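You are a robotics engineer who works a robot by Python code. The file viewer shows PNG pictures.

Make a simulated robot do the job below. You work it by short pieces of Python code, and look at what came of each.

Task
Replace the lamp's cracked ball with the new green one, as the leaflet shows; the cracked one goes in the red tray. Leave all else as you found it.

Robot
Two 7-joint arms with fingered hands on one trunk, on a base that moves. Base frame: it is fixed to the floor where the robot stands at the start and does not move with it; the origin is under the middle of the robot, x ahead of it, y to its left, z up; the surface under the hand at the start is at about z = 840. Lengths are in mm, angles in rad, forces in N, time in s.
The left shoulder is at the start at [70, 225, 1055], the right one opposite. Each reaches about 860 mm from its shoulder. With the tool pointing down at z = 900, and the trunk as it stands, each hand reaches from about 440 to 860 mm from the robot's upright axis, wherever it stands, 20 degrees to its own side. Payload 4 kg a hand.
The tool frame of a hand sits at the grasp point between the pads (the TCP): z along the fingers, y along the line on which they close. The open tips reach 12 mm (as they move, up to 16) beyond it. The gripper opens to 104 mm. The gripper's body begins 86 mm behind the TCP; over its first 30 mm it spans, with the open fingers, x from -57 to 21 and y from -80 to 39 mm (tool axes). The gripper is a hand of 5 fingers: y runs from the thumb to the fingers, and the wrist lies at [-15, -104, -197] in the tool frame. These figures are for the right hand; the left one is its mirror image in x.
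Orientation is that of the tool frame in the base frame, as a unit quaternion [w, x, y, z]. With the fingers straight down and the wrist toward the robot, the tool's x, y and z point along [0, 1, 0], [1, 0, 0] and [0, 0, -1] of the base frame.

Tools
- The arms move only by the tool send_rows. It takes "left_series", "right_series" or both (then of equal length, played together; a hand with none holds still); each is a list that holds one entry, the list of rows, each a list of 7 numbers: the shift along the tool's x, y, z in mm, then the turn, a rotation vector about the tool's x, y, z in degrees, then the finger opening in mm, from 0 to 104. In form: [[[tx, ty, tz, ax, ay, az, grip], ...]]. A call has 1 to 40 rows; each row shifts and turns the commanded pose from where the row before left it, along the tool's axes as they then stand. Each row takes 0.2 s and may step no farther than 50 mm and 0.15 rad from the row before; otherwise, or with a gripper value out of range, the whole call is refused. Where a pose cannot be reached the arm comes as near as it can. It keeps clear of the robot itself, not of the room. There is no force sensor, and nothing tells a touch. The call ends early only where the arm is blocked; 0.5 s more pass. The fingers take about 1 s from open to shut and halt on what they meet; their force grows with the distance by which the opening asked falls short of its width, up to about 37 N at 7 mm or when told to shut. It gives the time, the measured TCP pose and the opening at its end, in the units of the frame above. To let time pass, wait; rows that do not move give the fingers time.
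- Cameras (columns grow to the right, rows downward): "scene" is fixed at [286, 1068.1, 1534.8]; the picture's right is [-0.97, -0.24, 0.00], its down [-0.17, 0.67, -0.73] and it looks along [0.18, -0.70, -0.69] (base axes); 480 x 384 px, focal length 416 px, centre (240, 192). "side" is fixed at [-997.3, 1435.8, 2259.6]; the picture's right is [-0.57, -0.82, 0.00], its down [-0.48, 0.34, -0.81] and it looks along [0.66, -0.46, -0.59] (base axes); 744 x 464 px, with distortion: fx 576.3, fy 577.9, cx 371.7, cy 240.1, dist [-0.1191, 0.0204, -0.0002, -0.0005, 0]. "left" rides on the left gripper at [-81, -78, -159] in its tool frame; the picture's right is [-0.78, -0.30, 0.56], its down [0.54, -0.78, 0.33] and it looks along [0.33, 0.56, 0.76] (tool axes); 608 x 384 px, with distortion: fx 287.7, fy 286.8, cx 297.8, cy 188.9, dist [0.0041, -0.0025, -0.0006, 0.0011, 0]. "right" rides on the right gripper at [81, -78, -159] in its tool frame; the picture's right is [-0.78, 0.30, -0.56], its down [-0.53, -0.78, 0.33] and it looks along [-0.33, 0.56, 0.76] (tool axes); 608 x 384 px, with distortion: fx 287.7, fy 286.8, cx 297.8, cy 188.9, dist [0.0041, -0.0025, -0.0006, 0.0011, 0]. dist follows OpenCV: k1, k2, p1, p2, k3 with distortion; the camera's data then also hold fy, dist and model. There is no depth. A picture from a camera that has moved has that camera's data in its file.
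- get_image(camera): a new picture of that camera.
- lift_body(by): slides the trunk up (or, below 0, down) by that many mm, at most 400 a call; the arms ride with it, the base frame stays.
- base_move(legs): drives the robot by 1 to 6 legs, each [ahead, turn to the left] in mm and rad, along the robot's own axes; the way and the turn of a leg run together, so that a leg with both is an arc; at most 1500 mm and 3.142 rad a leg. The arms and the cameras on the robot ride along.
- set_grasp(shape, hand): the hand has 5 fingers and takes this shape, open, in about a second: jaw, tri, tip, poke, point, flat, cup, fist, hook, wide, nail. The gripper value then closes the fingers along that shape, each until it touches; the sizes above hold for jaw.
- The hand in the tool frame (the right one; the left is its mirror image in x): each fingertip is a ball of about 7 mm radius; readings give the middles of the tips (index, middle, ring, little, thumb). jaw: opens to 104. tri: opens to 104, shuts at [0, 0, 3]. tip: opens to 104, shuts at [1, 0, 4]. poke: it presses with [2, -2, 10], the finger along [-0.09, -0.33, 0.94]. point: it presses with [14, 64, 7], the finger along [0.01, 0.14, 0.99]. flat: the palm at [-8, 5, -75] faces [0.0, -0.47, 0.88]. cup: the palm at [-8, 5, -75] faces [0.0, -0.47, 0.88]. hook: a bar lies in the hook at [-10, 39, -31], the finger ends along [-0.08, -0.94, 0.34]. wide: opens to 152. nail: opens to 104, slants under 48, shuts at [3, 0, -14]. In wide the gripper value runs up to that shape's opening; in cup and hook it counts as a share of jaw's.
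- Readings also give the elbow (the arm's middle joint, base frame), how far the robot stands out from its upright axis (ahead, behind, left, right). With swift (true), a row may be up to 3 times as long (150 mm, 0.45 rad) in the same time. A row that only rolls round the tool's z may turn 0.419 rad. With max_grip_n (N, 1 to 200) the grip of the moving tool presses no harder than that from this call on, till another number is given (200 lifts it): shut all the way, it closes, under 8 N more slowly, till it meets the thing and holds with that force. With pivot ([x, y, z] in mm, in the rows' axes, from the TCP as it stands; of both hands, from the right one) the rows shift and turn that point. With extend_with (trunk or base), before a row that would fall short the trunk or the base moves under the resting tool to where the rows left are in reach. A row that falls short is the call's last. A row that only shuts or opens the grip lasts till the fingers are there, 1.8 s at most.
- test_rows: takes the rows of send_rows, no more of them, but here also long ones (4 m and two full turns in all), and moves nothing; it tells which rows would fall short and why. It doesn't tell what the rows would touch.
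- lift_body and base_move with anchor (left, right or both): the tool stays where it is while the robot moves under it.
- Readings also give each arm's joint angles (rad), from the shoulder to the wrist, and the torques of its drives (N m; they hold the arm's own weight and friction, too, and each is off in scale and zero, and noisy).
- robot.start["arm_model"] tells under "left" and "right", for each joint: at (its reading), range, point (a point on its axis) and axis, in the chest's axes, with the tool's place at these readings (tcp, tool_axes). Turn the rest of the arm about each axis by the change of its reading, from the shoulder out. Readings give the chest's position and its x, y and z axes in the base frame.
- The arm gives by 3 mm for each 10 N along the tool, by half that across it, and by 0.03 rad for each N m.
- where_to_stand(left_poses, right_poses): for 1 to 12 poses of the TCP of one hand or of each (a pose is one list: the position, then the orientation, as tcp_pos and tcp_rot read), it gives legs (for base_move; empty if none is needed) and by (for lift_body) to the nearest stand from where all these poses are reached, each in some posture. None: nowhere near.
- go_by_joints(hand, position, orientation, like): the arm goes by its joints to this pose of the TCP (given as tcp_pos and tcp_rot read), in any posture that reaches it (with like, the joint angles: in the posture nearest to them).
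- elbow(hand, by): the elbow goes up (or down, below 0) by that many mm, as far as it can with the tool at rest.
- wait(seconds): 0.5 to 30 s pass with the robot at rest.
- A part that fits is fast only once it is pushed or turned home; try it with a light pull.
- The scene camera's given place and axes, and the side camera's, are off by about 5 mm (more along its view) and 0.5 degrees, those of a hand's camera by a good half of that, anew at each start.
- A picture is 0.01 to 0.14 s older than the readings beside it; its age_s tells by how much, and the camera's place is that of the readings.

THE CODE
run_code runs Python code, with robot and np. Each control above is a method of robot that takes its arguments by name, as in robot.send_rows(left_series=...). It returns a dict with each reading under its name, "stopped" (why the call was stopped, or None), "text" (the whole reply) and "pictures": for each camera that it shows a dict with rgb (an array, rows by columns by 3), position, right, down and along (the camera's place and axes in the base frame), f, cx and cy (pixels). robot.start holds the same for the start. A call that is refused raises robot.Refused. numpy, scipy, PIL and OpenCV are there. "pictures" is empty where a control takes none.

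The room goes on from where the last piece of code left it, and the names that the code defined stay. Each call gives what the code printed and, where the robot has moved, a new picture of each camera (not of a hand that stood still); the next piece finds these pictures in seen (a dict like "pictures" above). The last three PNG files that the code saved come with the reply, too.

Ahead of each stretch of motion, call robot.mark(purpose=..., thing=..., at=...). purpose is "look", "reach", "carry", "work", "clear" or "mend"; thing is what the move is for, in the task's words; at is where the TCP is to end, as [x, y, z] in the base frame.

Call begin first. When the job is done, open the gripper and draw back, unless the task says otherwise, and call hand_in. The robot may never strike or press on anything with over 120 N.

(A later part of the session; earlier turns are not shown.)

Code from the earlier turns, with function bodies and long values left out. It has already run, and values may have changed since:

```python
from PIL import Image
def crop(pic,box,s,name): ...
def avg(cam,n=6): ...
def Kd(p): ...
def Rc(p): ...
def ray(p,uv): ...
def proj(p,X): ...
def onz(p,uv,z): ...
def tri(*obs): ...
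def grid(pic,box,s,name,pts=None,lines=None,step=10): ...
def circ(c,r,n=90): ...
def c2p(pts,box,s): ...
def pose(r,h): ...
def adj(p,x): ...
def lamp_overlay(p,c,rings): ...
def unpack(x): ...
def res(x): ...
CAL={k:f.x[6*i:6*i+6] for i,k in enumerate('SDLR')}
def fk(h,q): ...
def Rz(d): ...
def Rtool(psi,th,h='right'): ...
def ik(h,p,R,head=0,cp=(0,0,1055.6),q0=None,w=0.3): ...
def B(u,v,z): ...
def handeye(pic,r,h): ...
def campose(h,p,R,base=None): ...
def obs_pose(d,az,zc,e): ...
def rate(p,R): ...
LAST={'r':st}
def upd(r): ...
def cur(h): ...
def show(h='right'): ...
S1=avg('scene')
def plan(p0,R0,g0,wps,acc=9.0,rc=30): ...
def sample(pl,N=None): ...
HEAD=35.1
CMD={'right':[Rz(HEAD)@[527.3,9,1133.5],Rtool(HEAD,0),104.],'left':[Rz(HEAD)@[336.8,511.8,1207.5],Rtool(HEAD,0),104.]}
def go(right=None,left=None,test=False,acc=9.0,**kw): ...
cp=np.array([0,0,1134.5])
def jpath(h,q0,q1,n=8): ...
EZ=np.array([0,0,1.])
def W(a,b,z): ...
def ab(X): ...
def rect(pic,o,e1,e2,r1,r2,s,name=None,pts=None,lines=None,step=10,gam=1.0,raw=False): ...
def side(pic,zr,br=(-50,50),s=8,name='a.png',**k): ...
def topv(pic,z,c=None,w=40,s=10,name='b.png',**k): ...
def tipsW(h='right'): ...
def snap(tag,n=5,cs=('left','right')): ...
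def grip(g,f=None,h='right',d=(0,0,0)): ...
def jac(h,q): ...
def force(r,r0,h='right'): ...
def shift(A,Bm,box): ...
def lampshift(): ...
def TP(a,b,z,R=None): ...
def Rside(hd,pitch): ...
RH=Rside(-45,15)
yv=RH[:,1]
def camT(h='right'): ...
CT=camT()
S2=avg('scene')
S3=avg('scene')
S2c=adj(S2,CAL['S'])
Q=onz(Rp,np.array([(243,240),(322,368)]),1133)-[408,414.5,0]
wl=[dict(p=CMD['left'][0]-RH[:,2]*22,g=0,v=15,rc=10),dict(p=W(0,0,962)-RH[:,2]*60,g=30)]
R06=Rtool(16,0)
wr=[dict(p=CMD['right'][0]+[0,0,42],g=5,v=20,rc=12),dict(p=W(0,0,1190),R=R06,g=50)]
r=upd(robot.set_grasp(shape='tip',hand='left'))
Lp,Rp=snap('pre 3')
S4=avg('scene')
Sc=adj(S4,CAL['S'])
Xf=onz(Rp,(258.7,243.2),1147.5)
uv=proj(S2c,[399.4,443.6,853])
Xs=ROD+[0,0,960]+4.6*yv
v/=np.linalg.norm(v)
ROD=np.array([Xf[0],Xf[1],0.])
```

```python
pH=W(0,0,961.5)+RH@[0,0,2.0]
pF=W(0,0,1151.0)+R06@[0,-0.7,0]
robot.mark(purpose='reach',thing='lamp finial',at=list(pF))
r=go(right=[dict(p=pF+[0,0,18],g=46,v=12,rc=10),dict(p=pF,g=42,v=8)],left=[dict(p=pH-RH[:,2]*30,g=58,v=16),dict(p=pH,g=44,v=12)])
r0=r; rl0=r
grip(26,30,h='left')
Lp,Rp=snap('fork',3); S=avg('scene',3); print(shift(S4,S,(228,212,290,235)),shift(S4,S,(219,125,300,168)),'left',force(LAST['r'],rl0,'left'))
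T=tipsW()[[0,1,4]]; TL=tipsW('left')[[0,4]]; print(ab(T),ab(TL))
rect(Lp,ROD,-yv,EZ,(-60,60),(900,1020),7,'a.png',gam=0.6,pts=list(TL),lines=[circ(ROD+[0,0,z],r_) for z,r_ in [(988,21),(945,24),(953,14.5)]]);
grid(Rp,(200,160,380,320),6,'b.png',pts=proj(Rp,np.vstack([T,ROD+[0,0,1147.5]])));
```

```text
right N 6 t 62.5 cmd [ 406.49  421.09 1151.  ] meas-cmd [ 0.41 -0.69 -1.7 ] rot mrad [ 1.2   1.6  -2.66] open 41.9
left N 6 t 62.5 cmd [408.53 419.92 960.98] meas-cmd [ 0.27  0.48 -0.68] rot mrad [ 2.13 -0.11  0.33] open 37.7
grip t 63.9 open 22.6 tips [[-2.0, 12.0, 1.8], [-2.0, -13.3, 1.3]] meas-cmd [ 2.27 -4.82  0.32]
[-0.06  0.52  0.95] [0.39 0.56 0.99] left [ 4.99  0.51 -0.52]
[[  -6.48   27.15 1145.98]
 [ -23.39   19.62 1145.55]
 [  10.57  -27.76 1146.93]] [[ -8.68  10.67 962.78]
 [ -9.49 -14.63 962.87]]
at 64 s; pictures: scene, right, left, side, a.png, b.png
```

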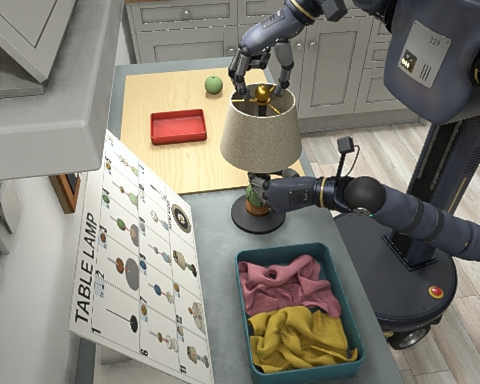

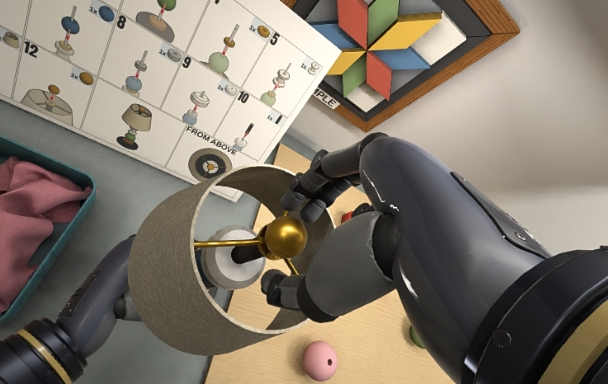

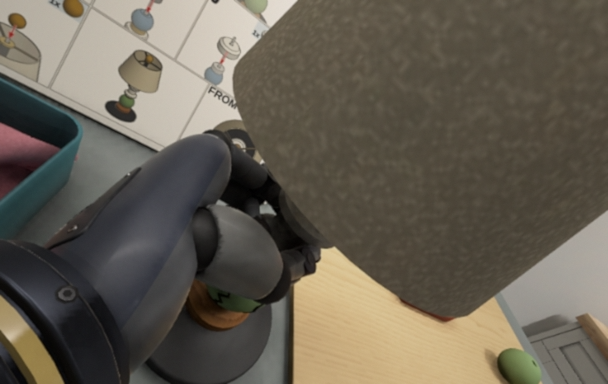

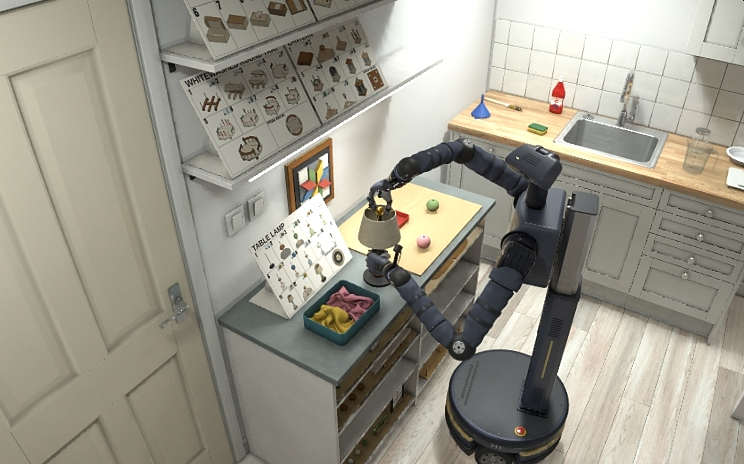

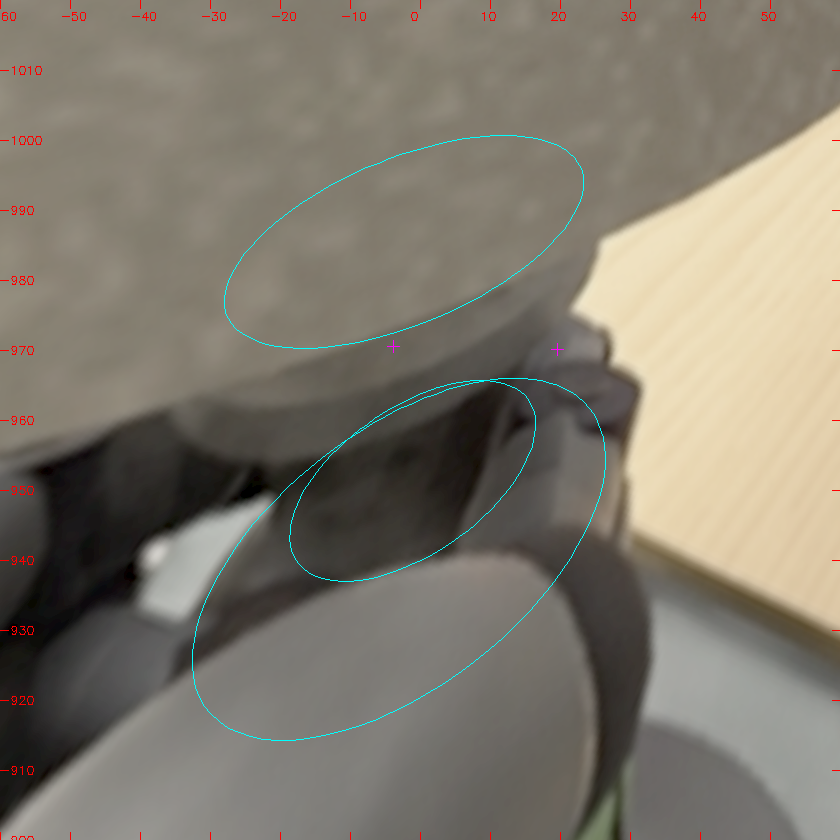

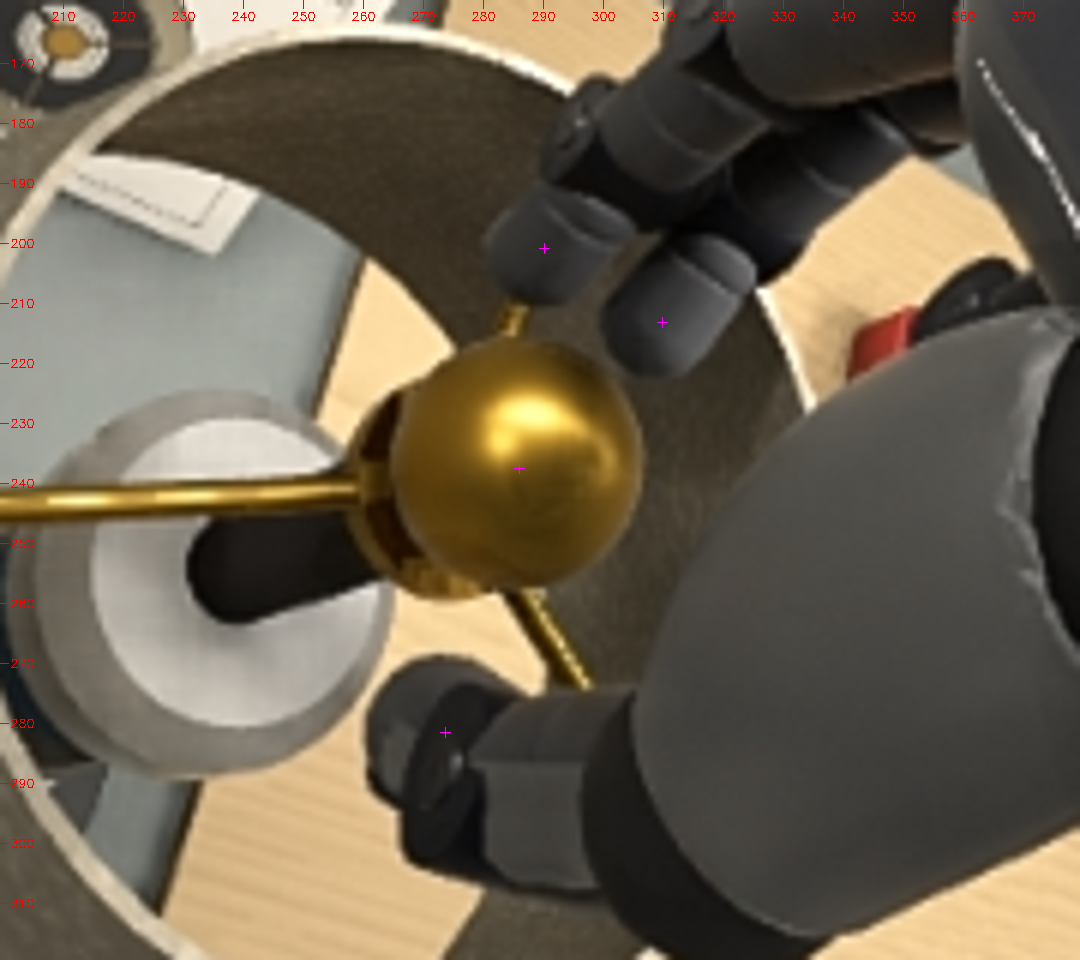

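```python
Xf=onz(Rp,(285.7,237.0),1147.5); p,R=cur('right'); print(Xf,R.T@(Xf-p), CT['position']+ray(CT,(285.7,237))*((1.6-CT['position'][2])/ray(CT,(285.7,237))[2]))
robot.mark(purpose='reach',thing='lamp finial',at=list(CMD['right'][0]))
t=[2.2,0.5,0.5]
r=upd(robot.send_rows(right_series=[[t+[0,0,0,36],[0,0,0,0,0,0,32],[0,0,0,0,0,0,24.5]]],max_grip_n=30)); CMD['right'][0]+=R06@t; CMD['right'][2]=24.5
print(r['time'],r['right_opening'],r['right_fingertips'],force(r,r0),pose(r,'right')[0]-CMD['right'][0]); print(r['left_opening'],r['left_fingertips'])
Lp,Rp=snap('tri gentle',3); S=avg('scene',3); print(shift(S4,S,(228,212,290,235)),shift(S4,S,(219,125,300,168)))
grid(Rp,(200,160,380,320),6,'b.png',pts=proj(Rp,tipsW()[[0,1,4]]));
```

```text
[ 407.33  421.64 1147.5 ] [3.15 1.13 2.4 ] [3.09 0.61 1.6 ]
65.3 24.5 [[7.4, 19.5, 2.8], [-9.3, 18.0, 1.9], [-24.3, -7.5, -60.6], [-37.2, -7.3, -67.3], [-0.1, -16.5, 2.2]] [-1.12  1.38  3.8 ] [-2.96 -2.34 -1.3 ]
19.8 [[-0.2, 18.2, 3.7], [8.7, -3.9, -49.7], [24.5, -7.1, -56.9], [35.5, -7.7, -64.1], [-0.4, -17.5, 3.0]]
[-0.03  0.54  0.95] [0.27 0.57 0.99]
at 65 s; pictures: scene, right, left, side, b.png
```

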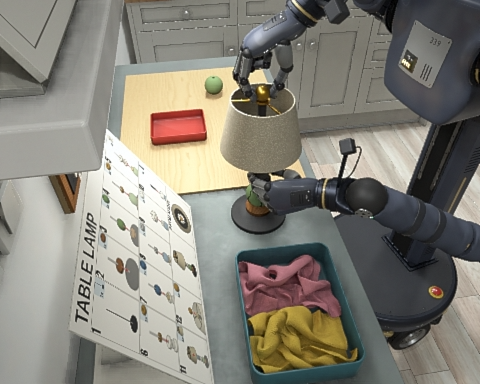

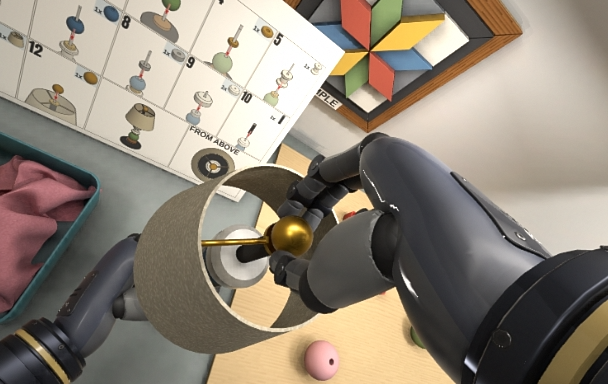

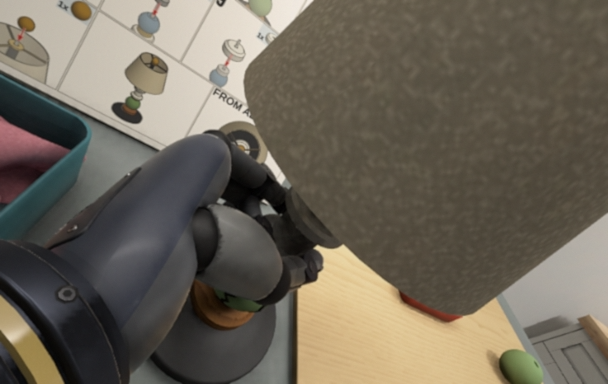

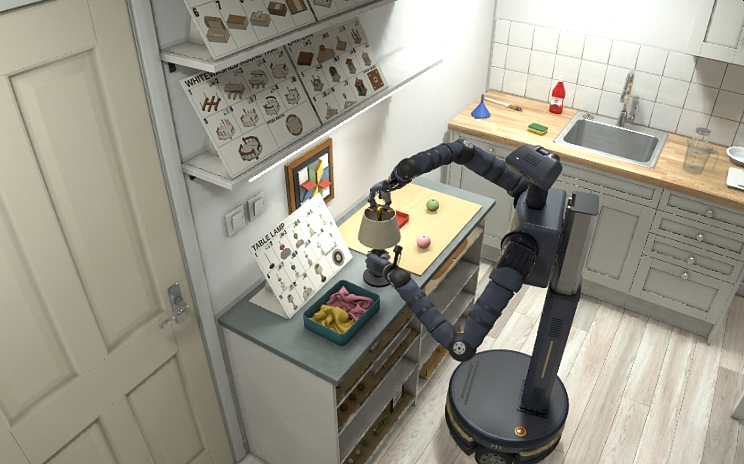

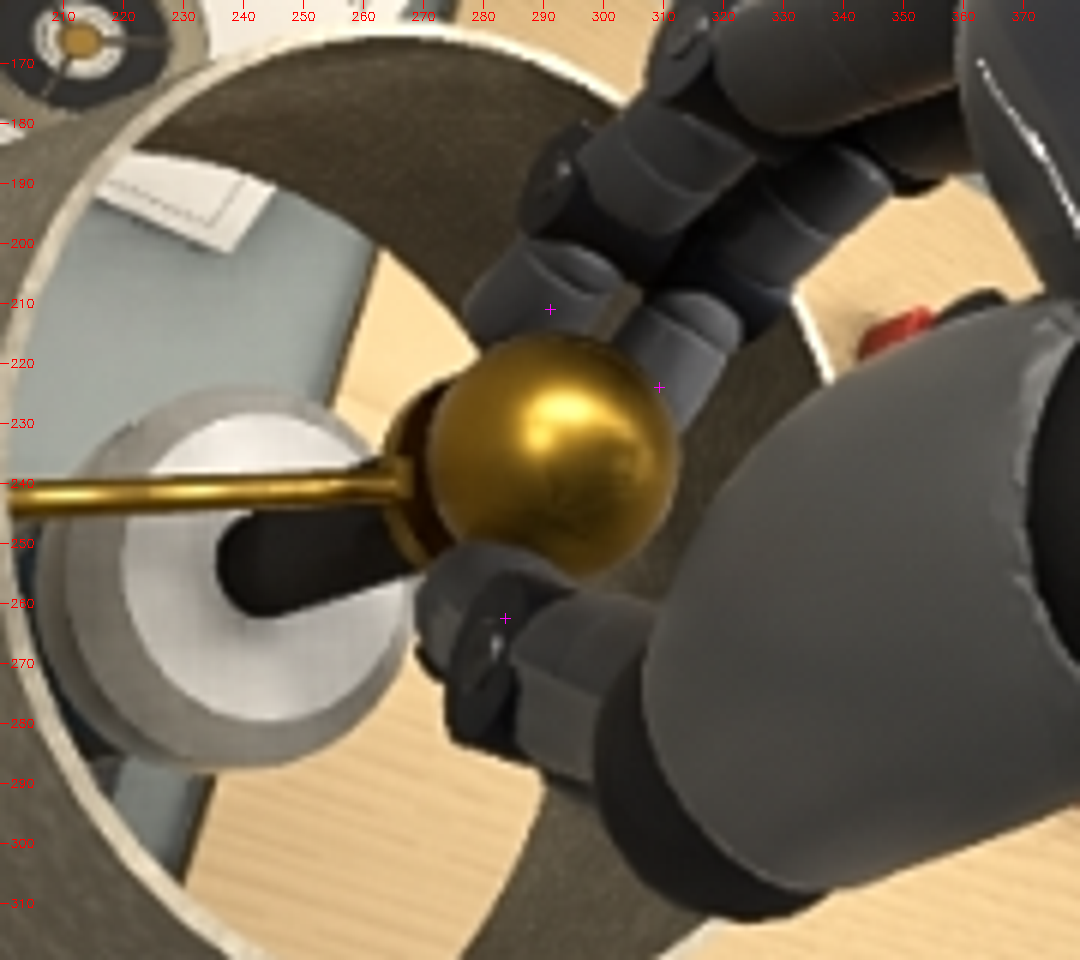

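```python
robot.mark(purpose='mend',thing='lamp',at=[368,435.5,1153])
grip(20.5)
print(LAST['r']['right_fingertips'][:2],force(LAST['r'],r0))
T=np.array(LAST['r']['right_fingertips'])
if T[0,1]>13 and T[1,1]>13 and T[4,1]<-11:
    dv=np.array([368-407.3,435.5-421.8,0])
    r=go(right=[dict(p=CMD['right'][0]+dv+[0,0,2],v=7)],left=[dict(p=CMD['left'][0]+dv+[0,0,0.5],v=7)])
    print(r['right_fingertips'],r['left_fingertips'],'right',force(r,r0),'left',force(r,rl0,'left'))
Lp,Rp=snap('moved back',3); S=avg('scene',3); print(shift(S1,S,(243,220,305,243)),shift(S1,S,(236,135,323,178)))
grid(Rp,(200,160,380,320),6,'b.png',pts=proj(Rp,tipsW()[[0,1,4]]));
Image.fromarray(np.hstack([grid(S1,(225,60,335,250),5,None),grid(S,(225,60,335,250),5,None)])).save('a.png')
```

```text
grip t 66.0 open 21.5 tips [[8.5, 16.1, 3.2], [0.1, -14.8, 2.5]] meas-cmd [-1.06 -1.04 -2.1 ]
[[8.5, 16.1, 3.2], [-9.2, 15.6, 2.6]] [-0.76  1.95  2.58]
right N 7 t 68.0 cmd [ 367.06  437.04 1152.5 ] meas-cmd [-0.66 -0.04 -1.5 ] rot mrad [1.2  1.6  1.74] open 20.2
left N 7 t 68.0 cmd [369.23 433.62 961.48] meas-cmd [ 0.47 -0.02 -0.48] rot mrad [ 2.13 -0.11  0.33] open 27.8
[[9.5, 17.5, 3.7], [-9.8, 17.7, 3.7], [-25.1, -7.1, -56.7], [-35.8, -8.2, -63.0], [-0.6, -18.1, 3.1]] [[-0.2, 19.7, 4.6], [9.6, -3.9, -46.9], [25.1, -6.7, -55.4], [35.8, -9.3, -61.8], [0.1, -20.0, 2.7]] right [-1.41 -0.03  0.39] left [ 2.95 -1.61 -0.56]
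[-14.4   -8.     0.95] [-17.79  -8.37   0.93]
at 68 s; pictures: scene, right, left, side, b.png, a.png
```

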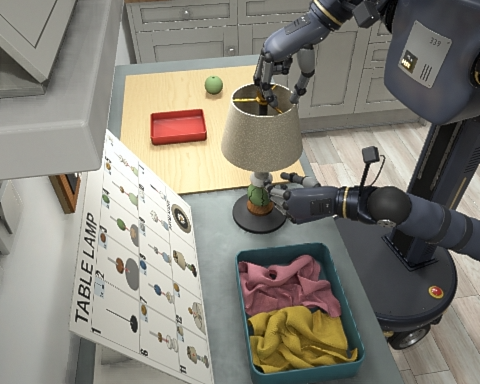

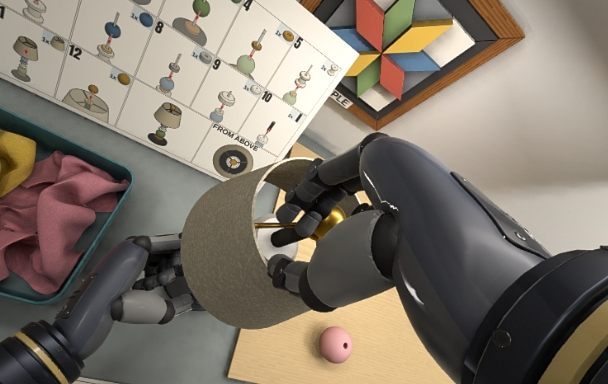

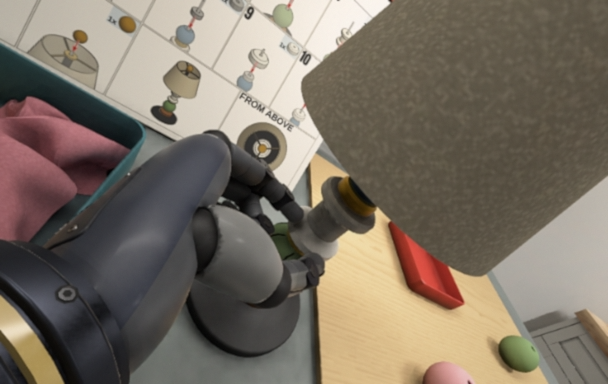

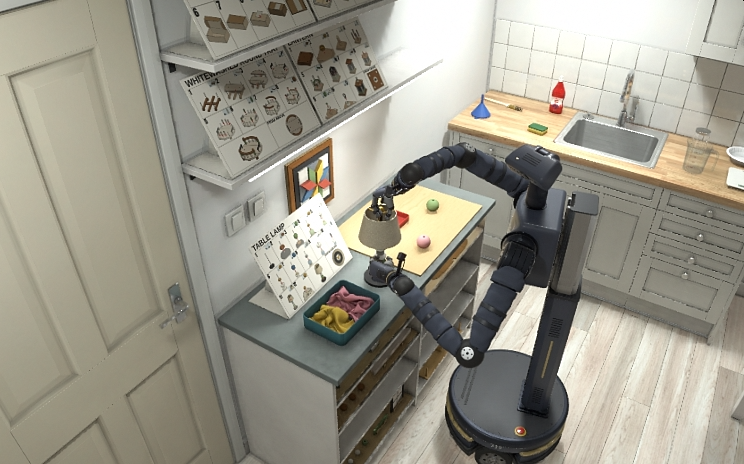

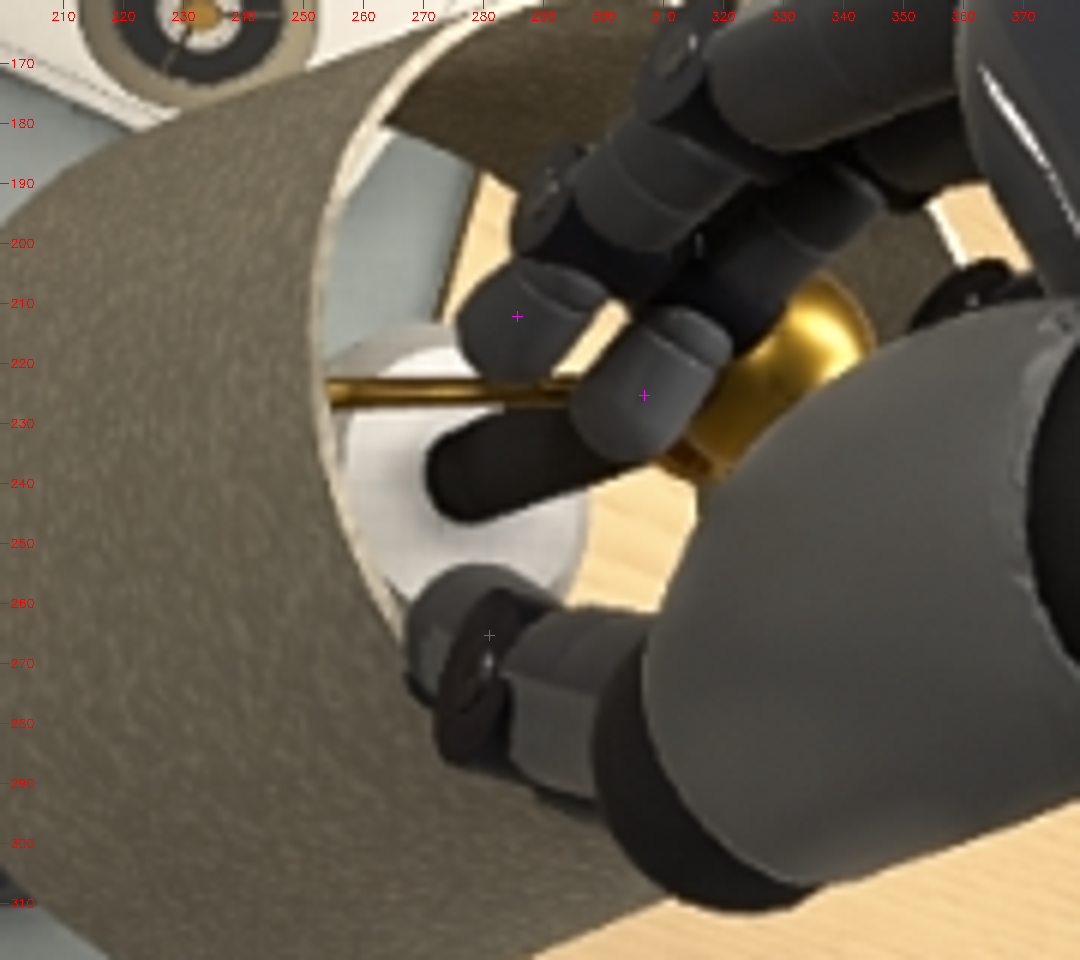

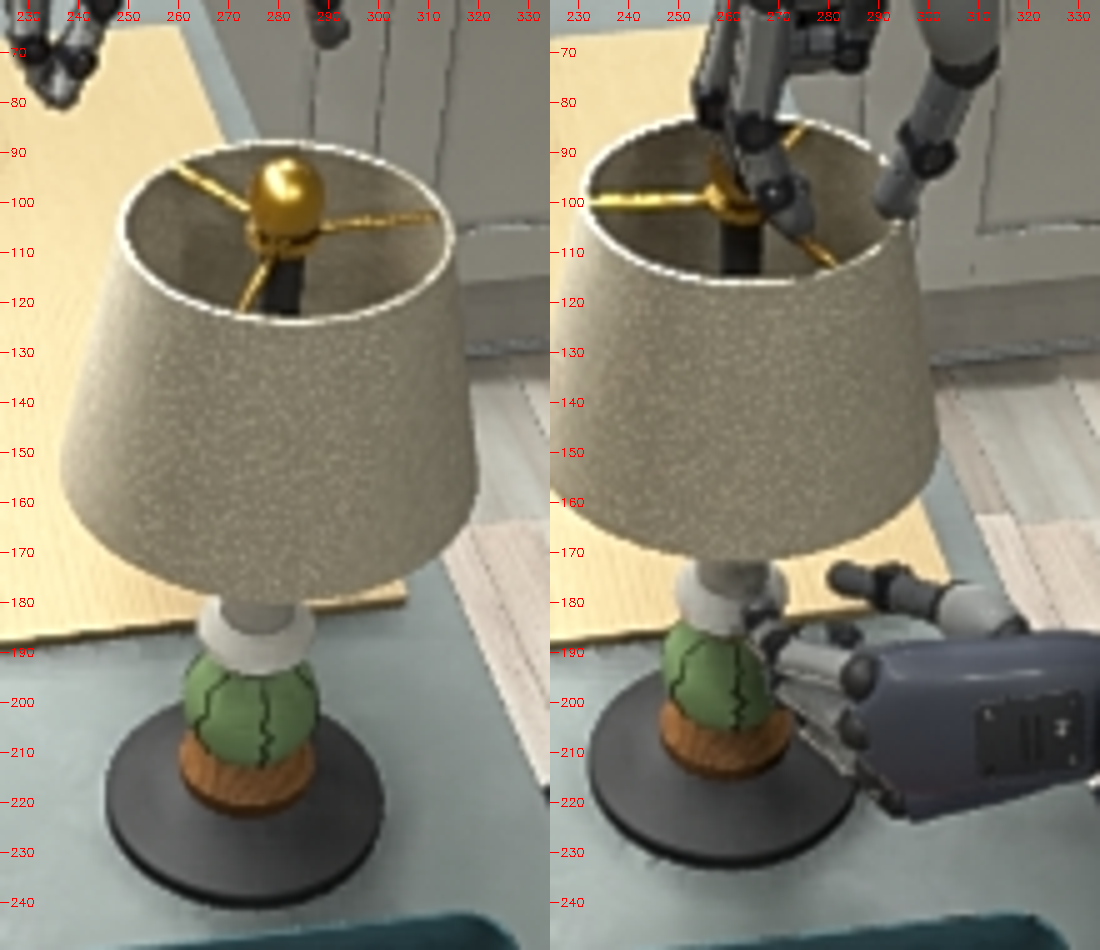

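```python
_sample=sample
def sample(pl,N=None):
    rows=_sample(pl,N); g0=pl['gs'][0]; gE=pl['gs'][-1]; last=g0
    for i,r_ in enumerate(rows):
        g=r_[6]
        if abs(g-gE)<3.05: g=gE
        if abs(g-last)<3.05 and not (g==gE and abs(g-last)>1e-6 and i==len(rows)-1): g=last
        r_[6]=float(round(g,2)) if g!=gE else float(gE); last=r_[6]
    return rows
S5=avg('scene'); Sc=adj(S5,CAL['S'])
sb=shift(S4,S5,(228,215,275,235)); ss=shift(S4,S5,(219,125,300,168)); print(sb,ss)
S4c=adj(S4,CAL['S'])
for z,s_ in((850,sb),(1050,ss)): print(onz(Sc,proj(S4c,ROD+[0,0,z])+s_[:2],z))
X=onz(Sc,proj(S4c,ROD+[0,0,850])+sb[:2],850)*[1,1,0]
rect(Lp,X,-yv,EZ,(-60,60),(900,1020),7,'a.png',gam=0.7,lines=[circ(X+[0,0,z],r_) for z,r_ in [(988,21),(945,24),(953,14.5)]]);
grid(Rp,(170,140,370,340),5,'b.png',pts=[proj(Rp,X+[0,0,1147.5])],lines=[proj(Rp,circ(X+[0,0,1137],57)),proj(Rp,circ(X+[0,0,1025],80))]);
```

```text
[1.53 0.15 0.99] [1.16 0.14 0.98]
[403.71 420.95 850.  ]
[ 404.89  421.2  1050.  ]
at 68 s; pictures: a.png, b.png
```

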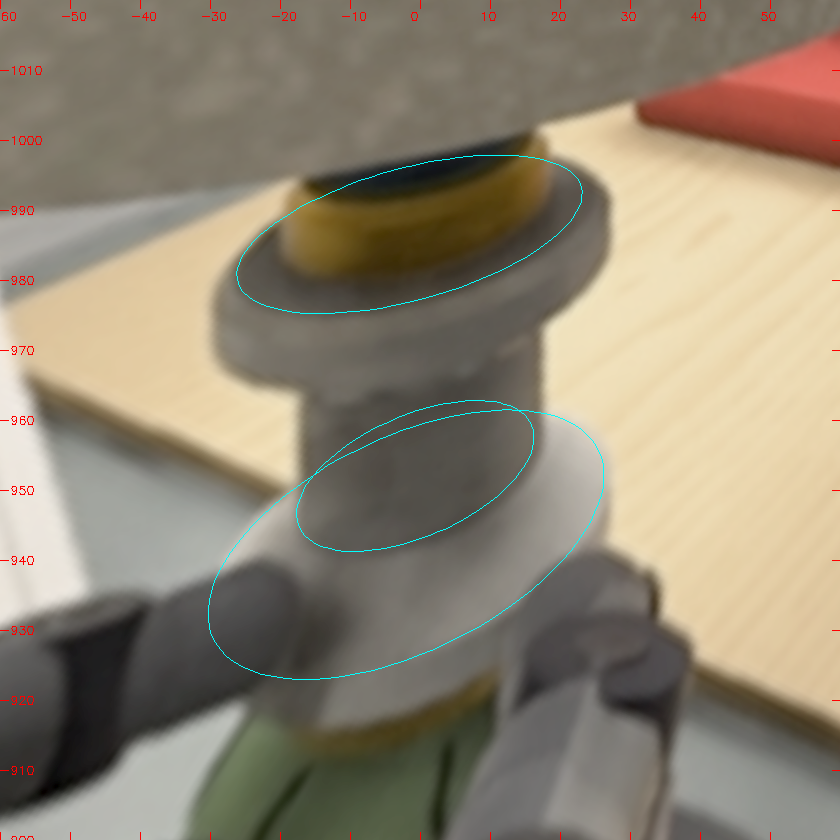

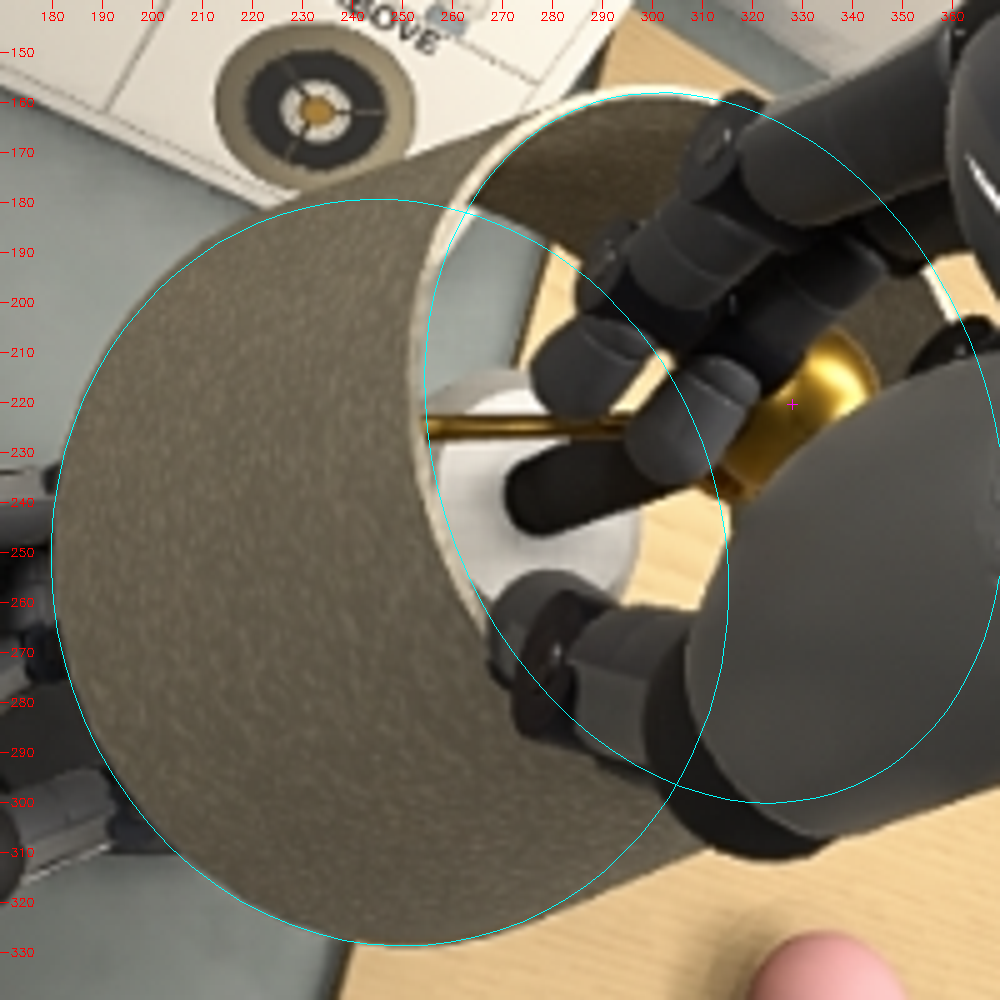

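```python
ROD=np.array([403.8,421.4,0.])
pF=ROD+[-1.5,0.8,1151.0]
pH=W(0,0,960.5)+RH@[0,0,9.0]+[0,0,2.3]
robot.mark(purpose='mend',thing='lamp finial',at=list(pF))
r=go(right=[dict(p=CMD['right'][0]+[0,0,30],v=14,rc=12),dict(p=pF+[0,0,32],g=44,v=16,rc=12),dict(p=pF,v=10)],
     left=[dict(p=pH-RH[:,2]*48,g=54,v=8),dict(p=pH-RH[:,2]*20,v=12),dict(p=pH,g=48,v=8)])
r0=r; rl0=r
grip(0,16,h='left')
Lp,Rp=snap('wrap',3); S=avg('scene',3); print(shift(S5,S,(228,215,275,235)),shift(S5,S,(219,125,300,168)),'left',force(LAST['r'],rl0,'left'),LAST['r']['left_fingertips'])
T=tipsW()[[0,1,4]]; TL=tipsW('left')[[0,4]]; print(ab(T),ab(TL))
grid(dict(rgb=(255*(Lp['rgb']/255.)**0.55).astype(np.uint8)),(210,150,390,330),5,'a.png')
grid(Rp,(200,160,380,320),6,'b.png',pts=list(proj(Rp,T))+[(291.5,236)]);
```

```text
right N 10 t 70.5 cmd [ 402.3  422.2 1151. ] meas-cmd [-0.2  0.  -1.1] rot mrad [ 1.2   1.6  -1.06] open 42.9
left N 10 t 70.5 cmd [409.95 415.25 960.47] meas-cmd [-1.25 -0.95  1.03] rot mrad [ 2.13 -0.11  0.33] open 46.6
grip t 72.7 open 14.3 tips [[-2.5, 5.0, 1.2], [-2.4, -13.9, 1.6]] meas-cmd [ 2.15 -4.15 -0.57]
[0.75 0.6  0.99] [1.1  0.65 0.99] left [ 8.05 -2.99  2.15] [[-2.5, 5.0, 1.2], [8.2, -1.9, -53.0], [24.8, -7.1, -60.1], [37.8, -7.0, -66.0], [-2.4, -13.9, 1.6]]
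[[  -5.42   30.92 1146.3 ]
 [ -22.26   22.35 1145.97]
 [  12.37  -25.27 1147.62]] [[-14.77   4.35 962.02]
 [-16.08 -14.51 961.73]]
at 73 s; pictures: scene, right, left, side, a.png, b.png
```

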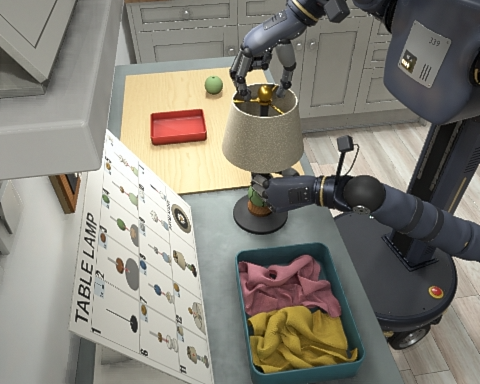

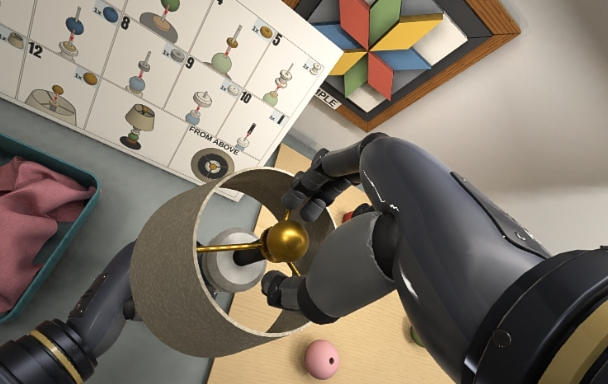

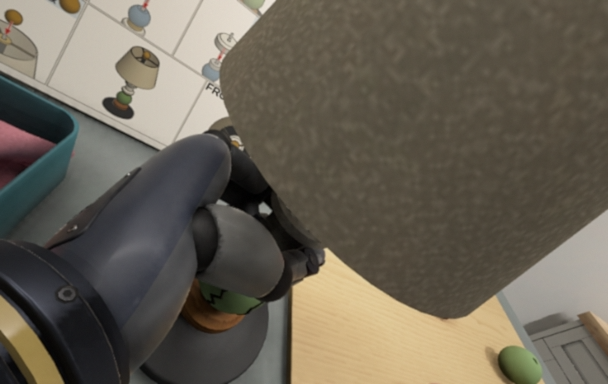

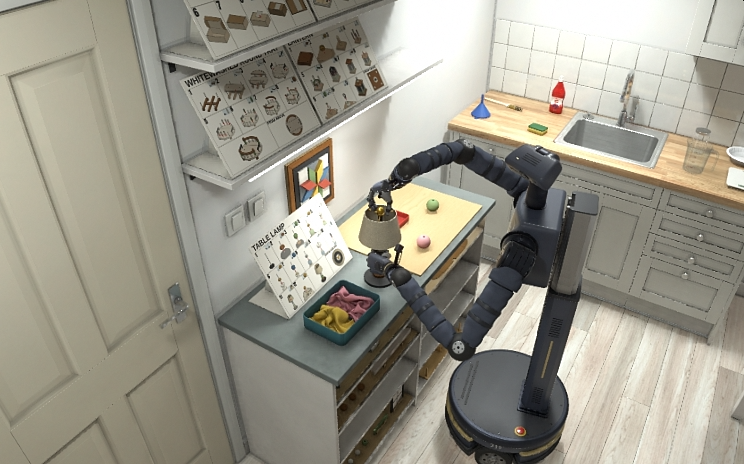

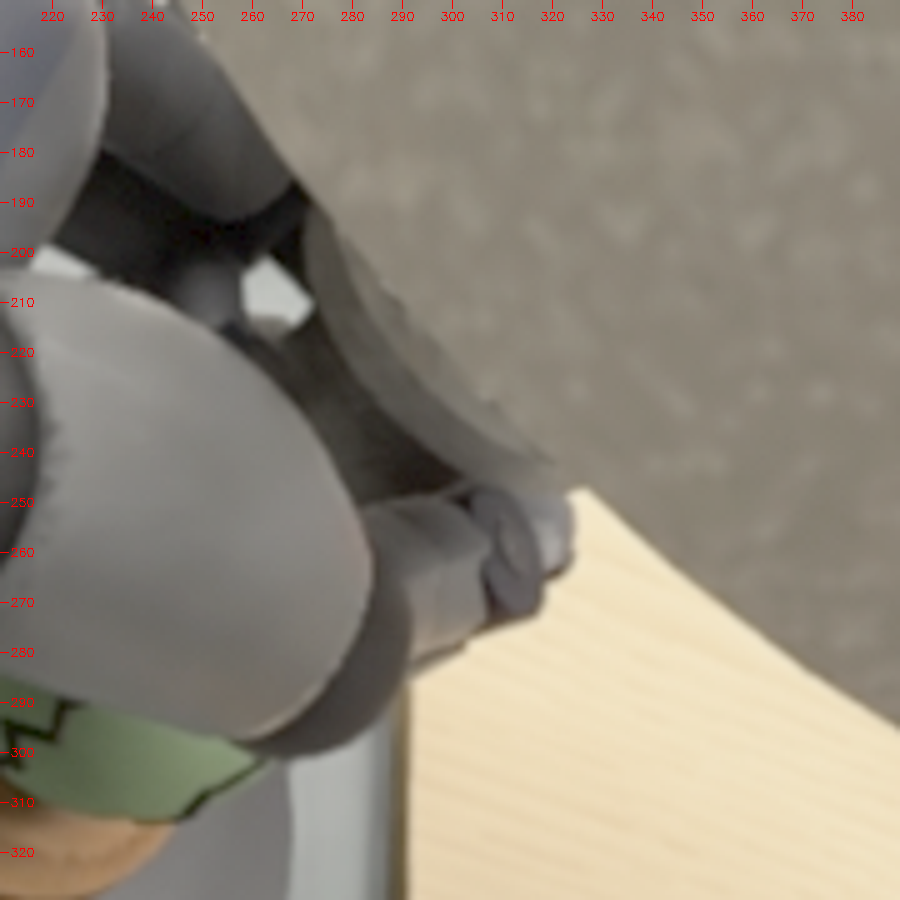

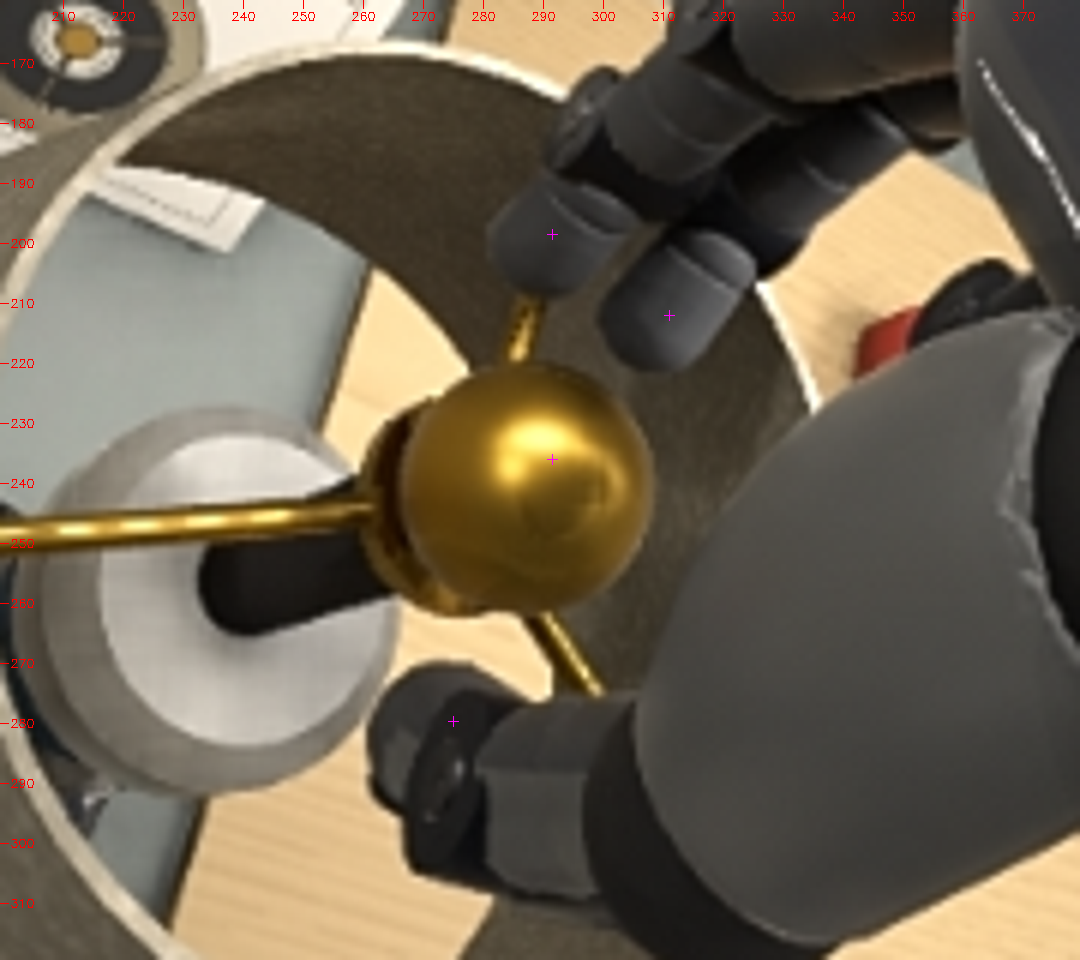

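```python
def inTool(uv,z):
    v=ray(CT,uv); return CT['position']+v*(z-CT['position'][2])/v[2]
bt=inTool((287.3,240.6),1.0); print(bt,inTool((291.8,235.2),-0.5))
t=[float(bt[0]-0.3),float(bt[1]-1.2),0.3]
robot.mark(purpose='reach',thing='lamp finial',at=list(CMD['right'][0]+R06@t))
r=upd(robot.send_rows(right_series=[[t+[0,0,0,36],[0,0,0,0,0,0,36],[0,0,0,0,0,0,0]]],max_grip_n=22)); CMD['right'][0]+=R06@t; CMD['right'][2]=0.
print(r['time'],r['right_opening'],r['right_fingertips'],force(r,r0),pose(r,'right')[0]-CMD['right'][0]); print(r['left_opening'],r['left_fingertips'],force(r,rl0,'left'))
Lp,Rp=snap('tri 22',2); S=avg('scene',2); print(shift(S5,S,(228,215,275,235)),shift(S5,S,(219,125,300,168)))
grid(Rp,(200,160,380,320),6,'b.png',pts=proj(Rp,tipsW()[[0,1,4]]));
```

```text
[ 1.36 -1.33  1.  ] [ 0.3   3.05 -0.5 ]
74.7 11.4 [[10.1, 16.2, 4.7], [-7.7, 12.8, 6.6], [-24.8, -6.8, -55.1], [-37.4, -8.0, -62.7], [-1.5, -22.5, 3.7]] [ 2.2  -1.92 -4.25] [ 1.02 -1.32 -0.3 ]
8.3 [[-4.3, 3.9, 2.1], [7.4, -2.2, -58.9], [25.4, -3.7, -66.0], [38.1, -5.2, -69.8], [-2.2, -10.1, 1.4]] [ 3.73 -0.79  1.22]
[1.85 1.82 1.  ] [2.54 1.74 0.98]
at 75 s; pictures: scene, right, left, side, b.png
```

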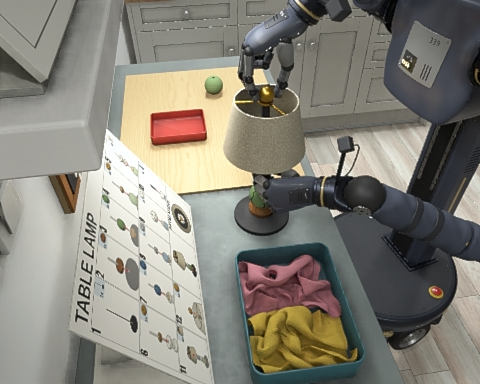

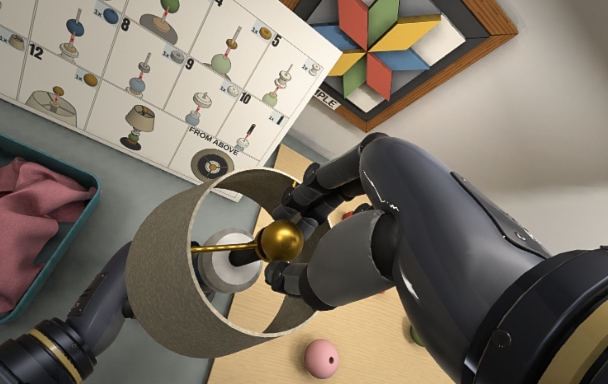

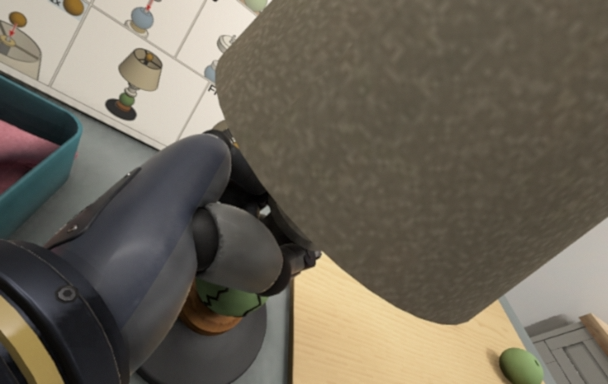

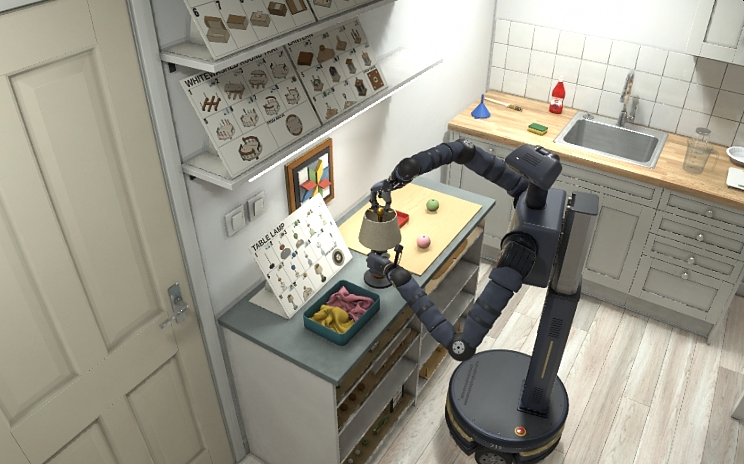

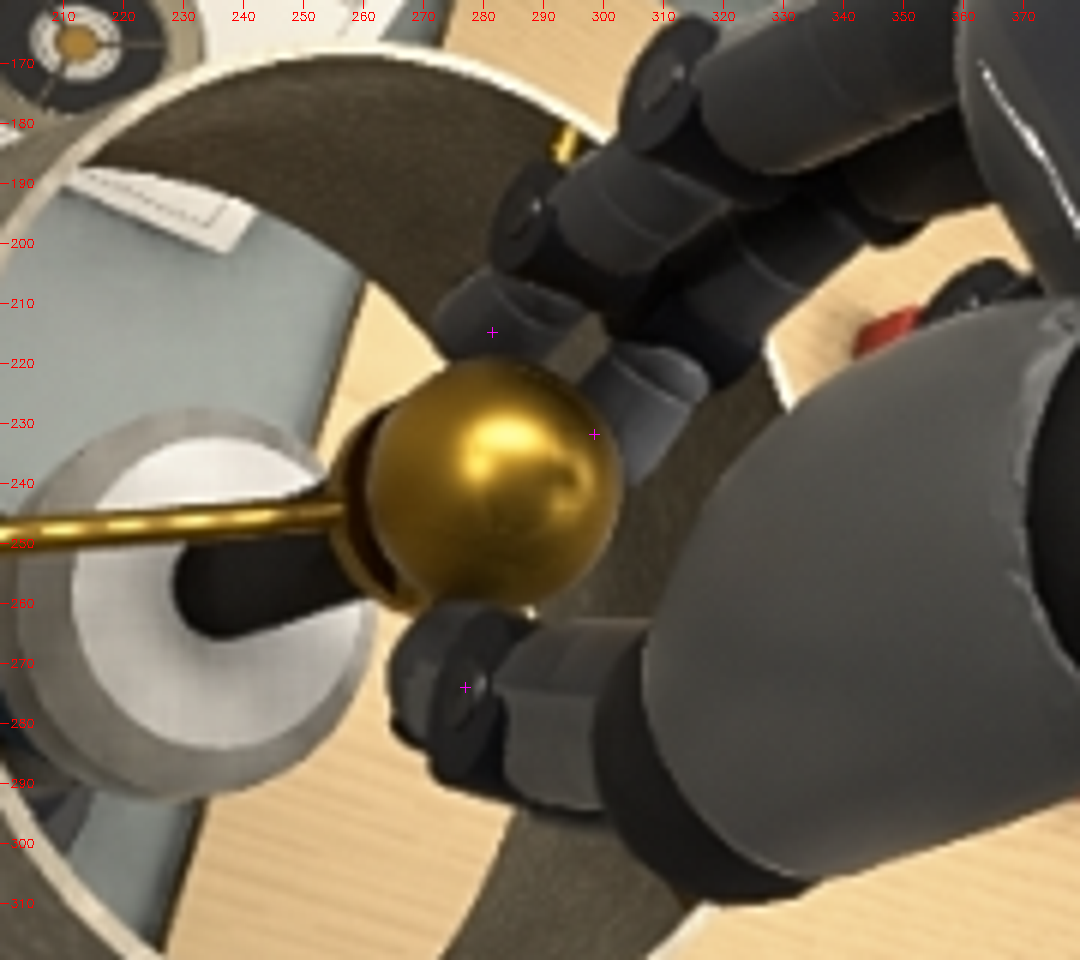

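```python
bt=inTool((282,240),1.0); print(bt)
Xn=onz(Sc,proj(Sc,ROD+[0,0,850])+[1.85,1.82],850); print(Xn)
dv=np.array([368-Xn[0],435.5-Xn[1],0]); print(dv)
robot.mark(purpose='mend',thing='lamp',at=list(CMD['left'][0]+dv))
grip(38)
r=go(right=[dict(p=CMD['right'][0]+dv+R06@[bt[0]-0.3,bt[1]-1.2,0],v=6)],left=[dict(p=CMD['left'][0]+dv,v=6)])
print(r['right_fingertips'],r['left_fingertips'],'right',force(r,r0),'left',force(r,rl0,'left'))
Lp,Rp=snap('moved back 2',3); S=avg('scene',3); print(shift(S1,S,(243,222,290,243)),shift(S1,S,(236,135,323,178)))
grid(Rp,(200,160,380,320),6,'b.png',pts=list(proj(Rp,tipsW()[[0,1,4]]))+[(291.5,236)]);
Image.fromarray(np.hstack([grid(S1,(225,60,335,250),5,None),grid(S,(225,60,335,250),5,None)])).save('a.png')
```

```text
[ 5.14 -2.91  1.  ]
[398.59 425.95 850.  ]
[-30.59   9.55   0.  ]
grip t 75.6 open 37.6 tips [[8.8, 25.9, 3.8], [-0.4, -26.9, 3.1]] meas-cmd [ 0.62 -0.82 -0.1 ]
right N 7 t 78.6 cmd [ 363.7  435.6 1150.7] meas-cmd [-0.1  0.5  0.6] rot mrad [ 0.    0.   -2.66] open 38.8
left N 7 t 78.6 cmd [379.36 424.81 960.47] meas-cmd [ 1.84 -0.91 -1.07] rot mrad [3.21 2.48 0.47] open 6.9
[[8.8, 25.9, 3.8], [-8.7, 28.0, 3.8], [-24.8, -6.8, -55.1], [-37.4, -8.0, -62.7], [-0.4, -26.9, 3.1]] [[-1.3, 8.7, 4.1], [8.2, -2.9, -52.6], [24.7, -7.7, -57.4], [36.8, -8.0, -63.7], [-2.0, -12.4, 2.7]] right [ 0.56 -1.26  0.08] left [11.39 -6.89  0.44]
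[-1.92 -0.58  0.99] [-1.84 -0.73  0.96]
at 79 s; pictures: scene, right, left, side, b.png, a.png
```

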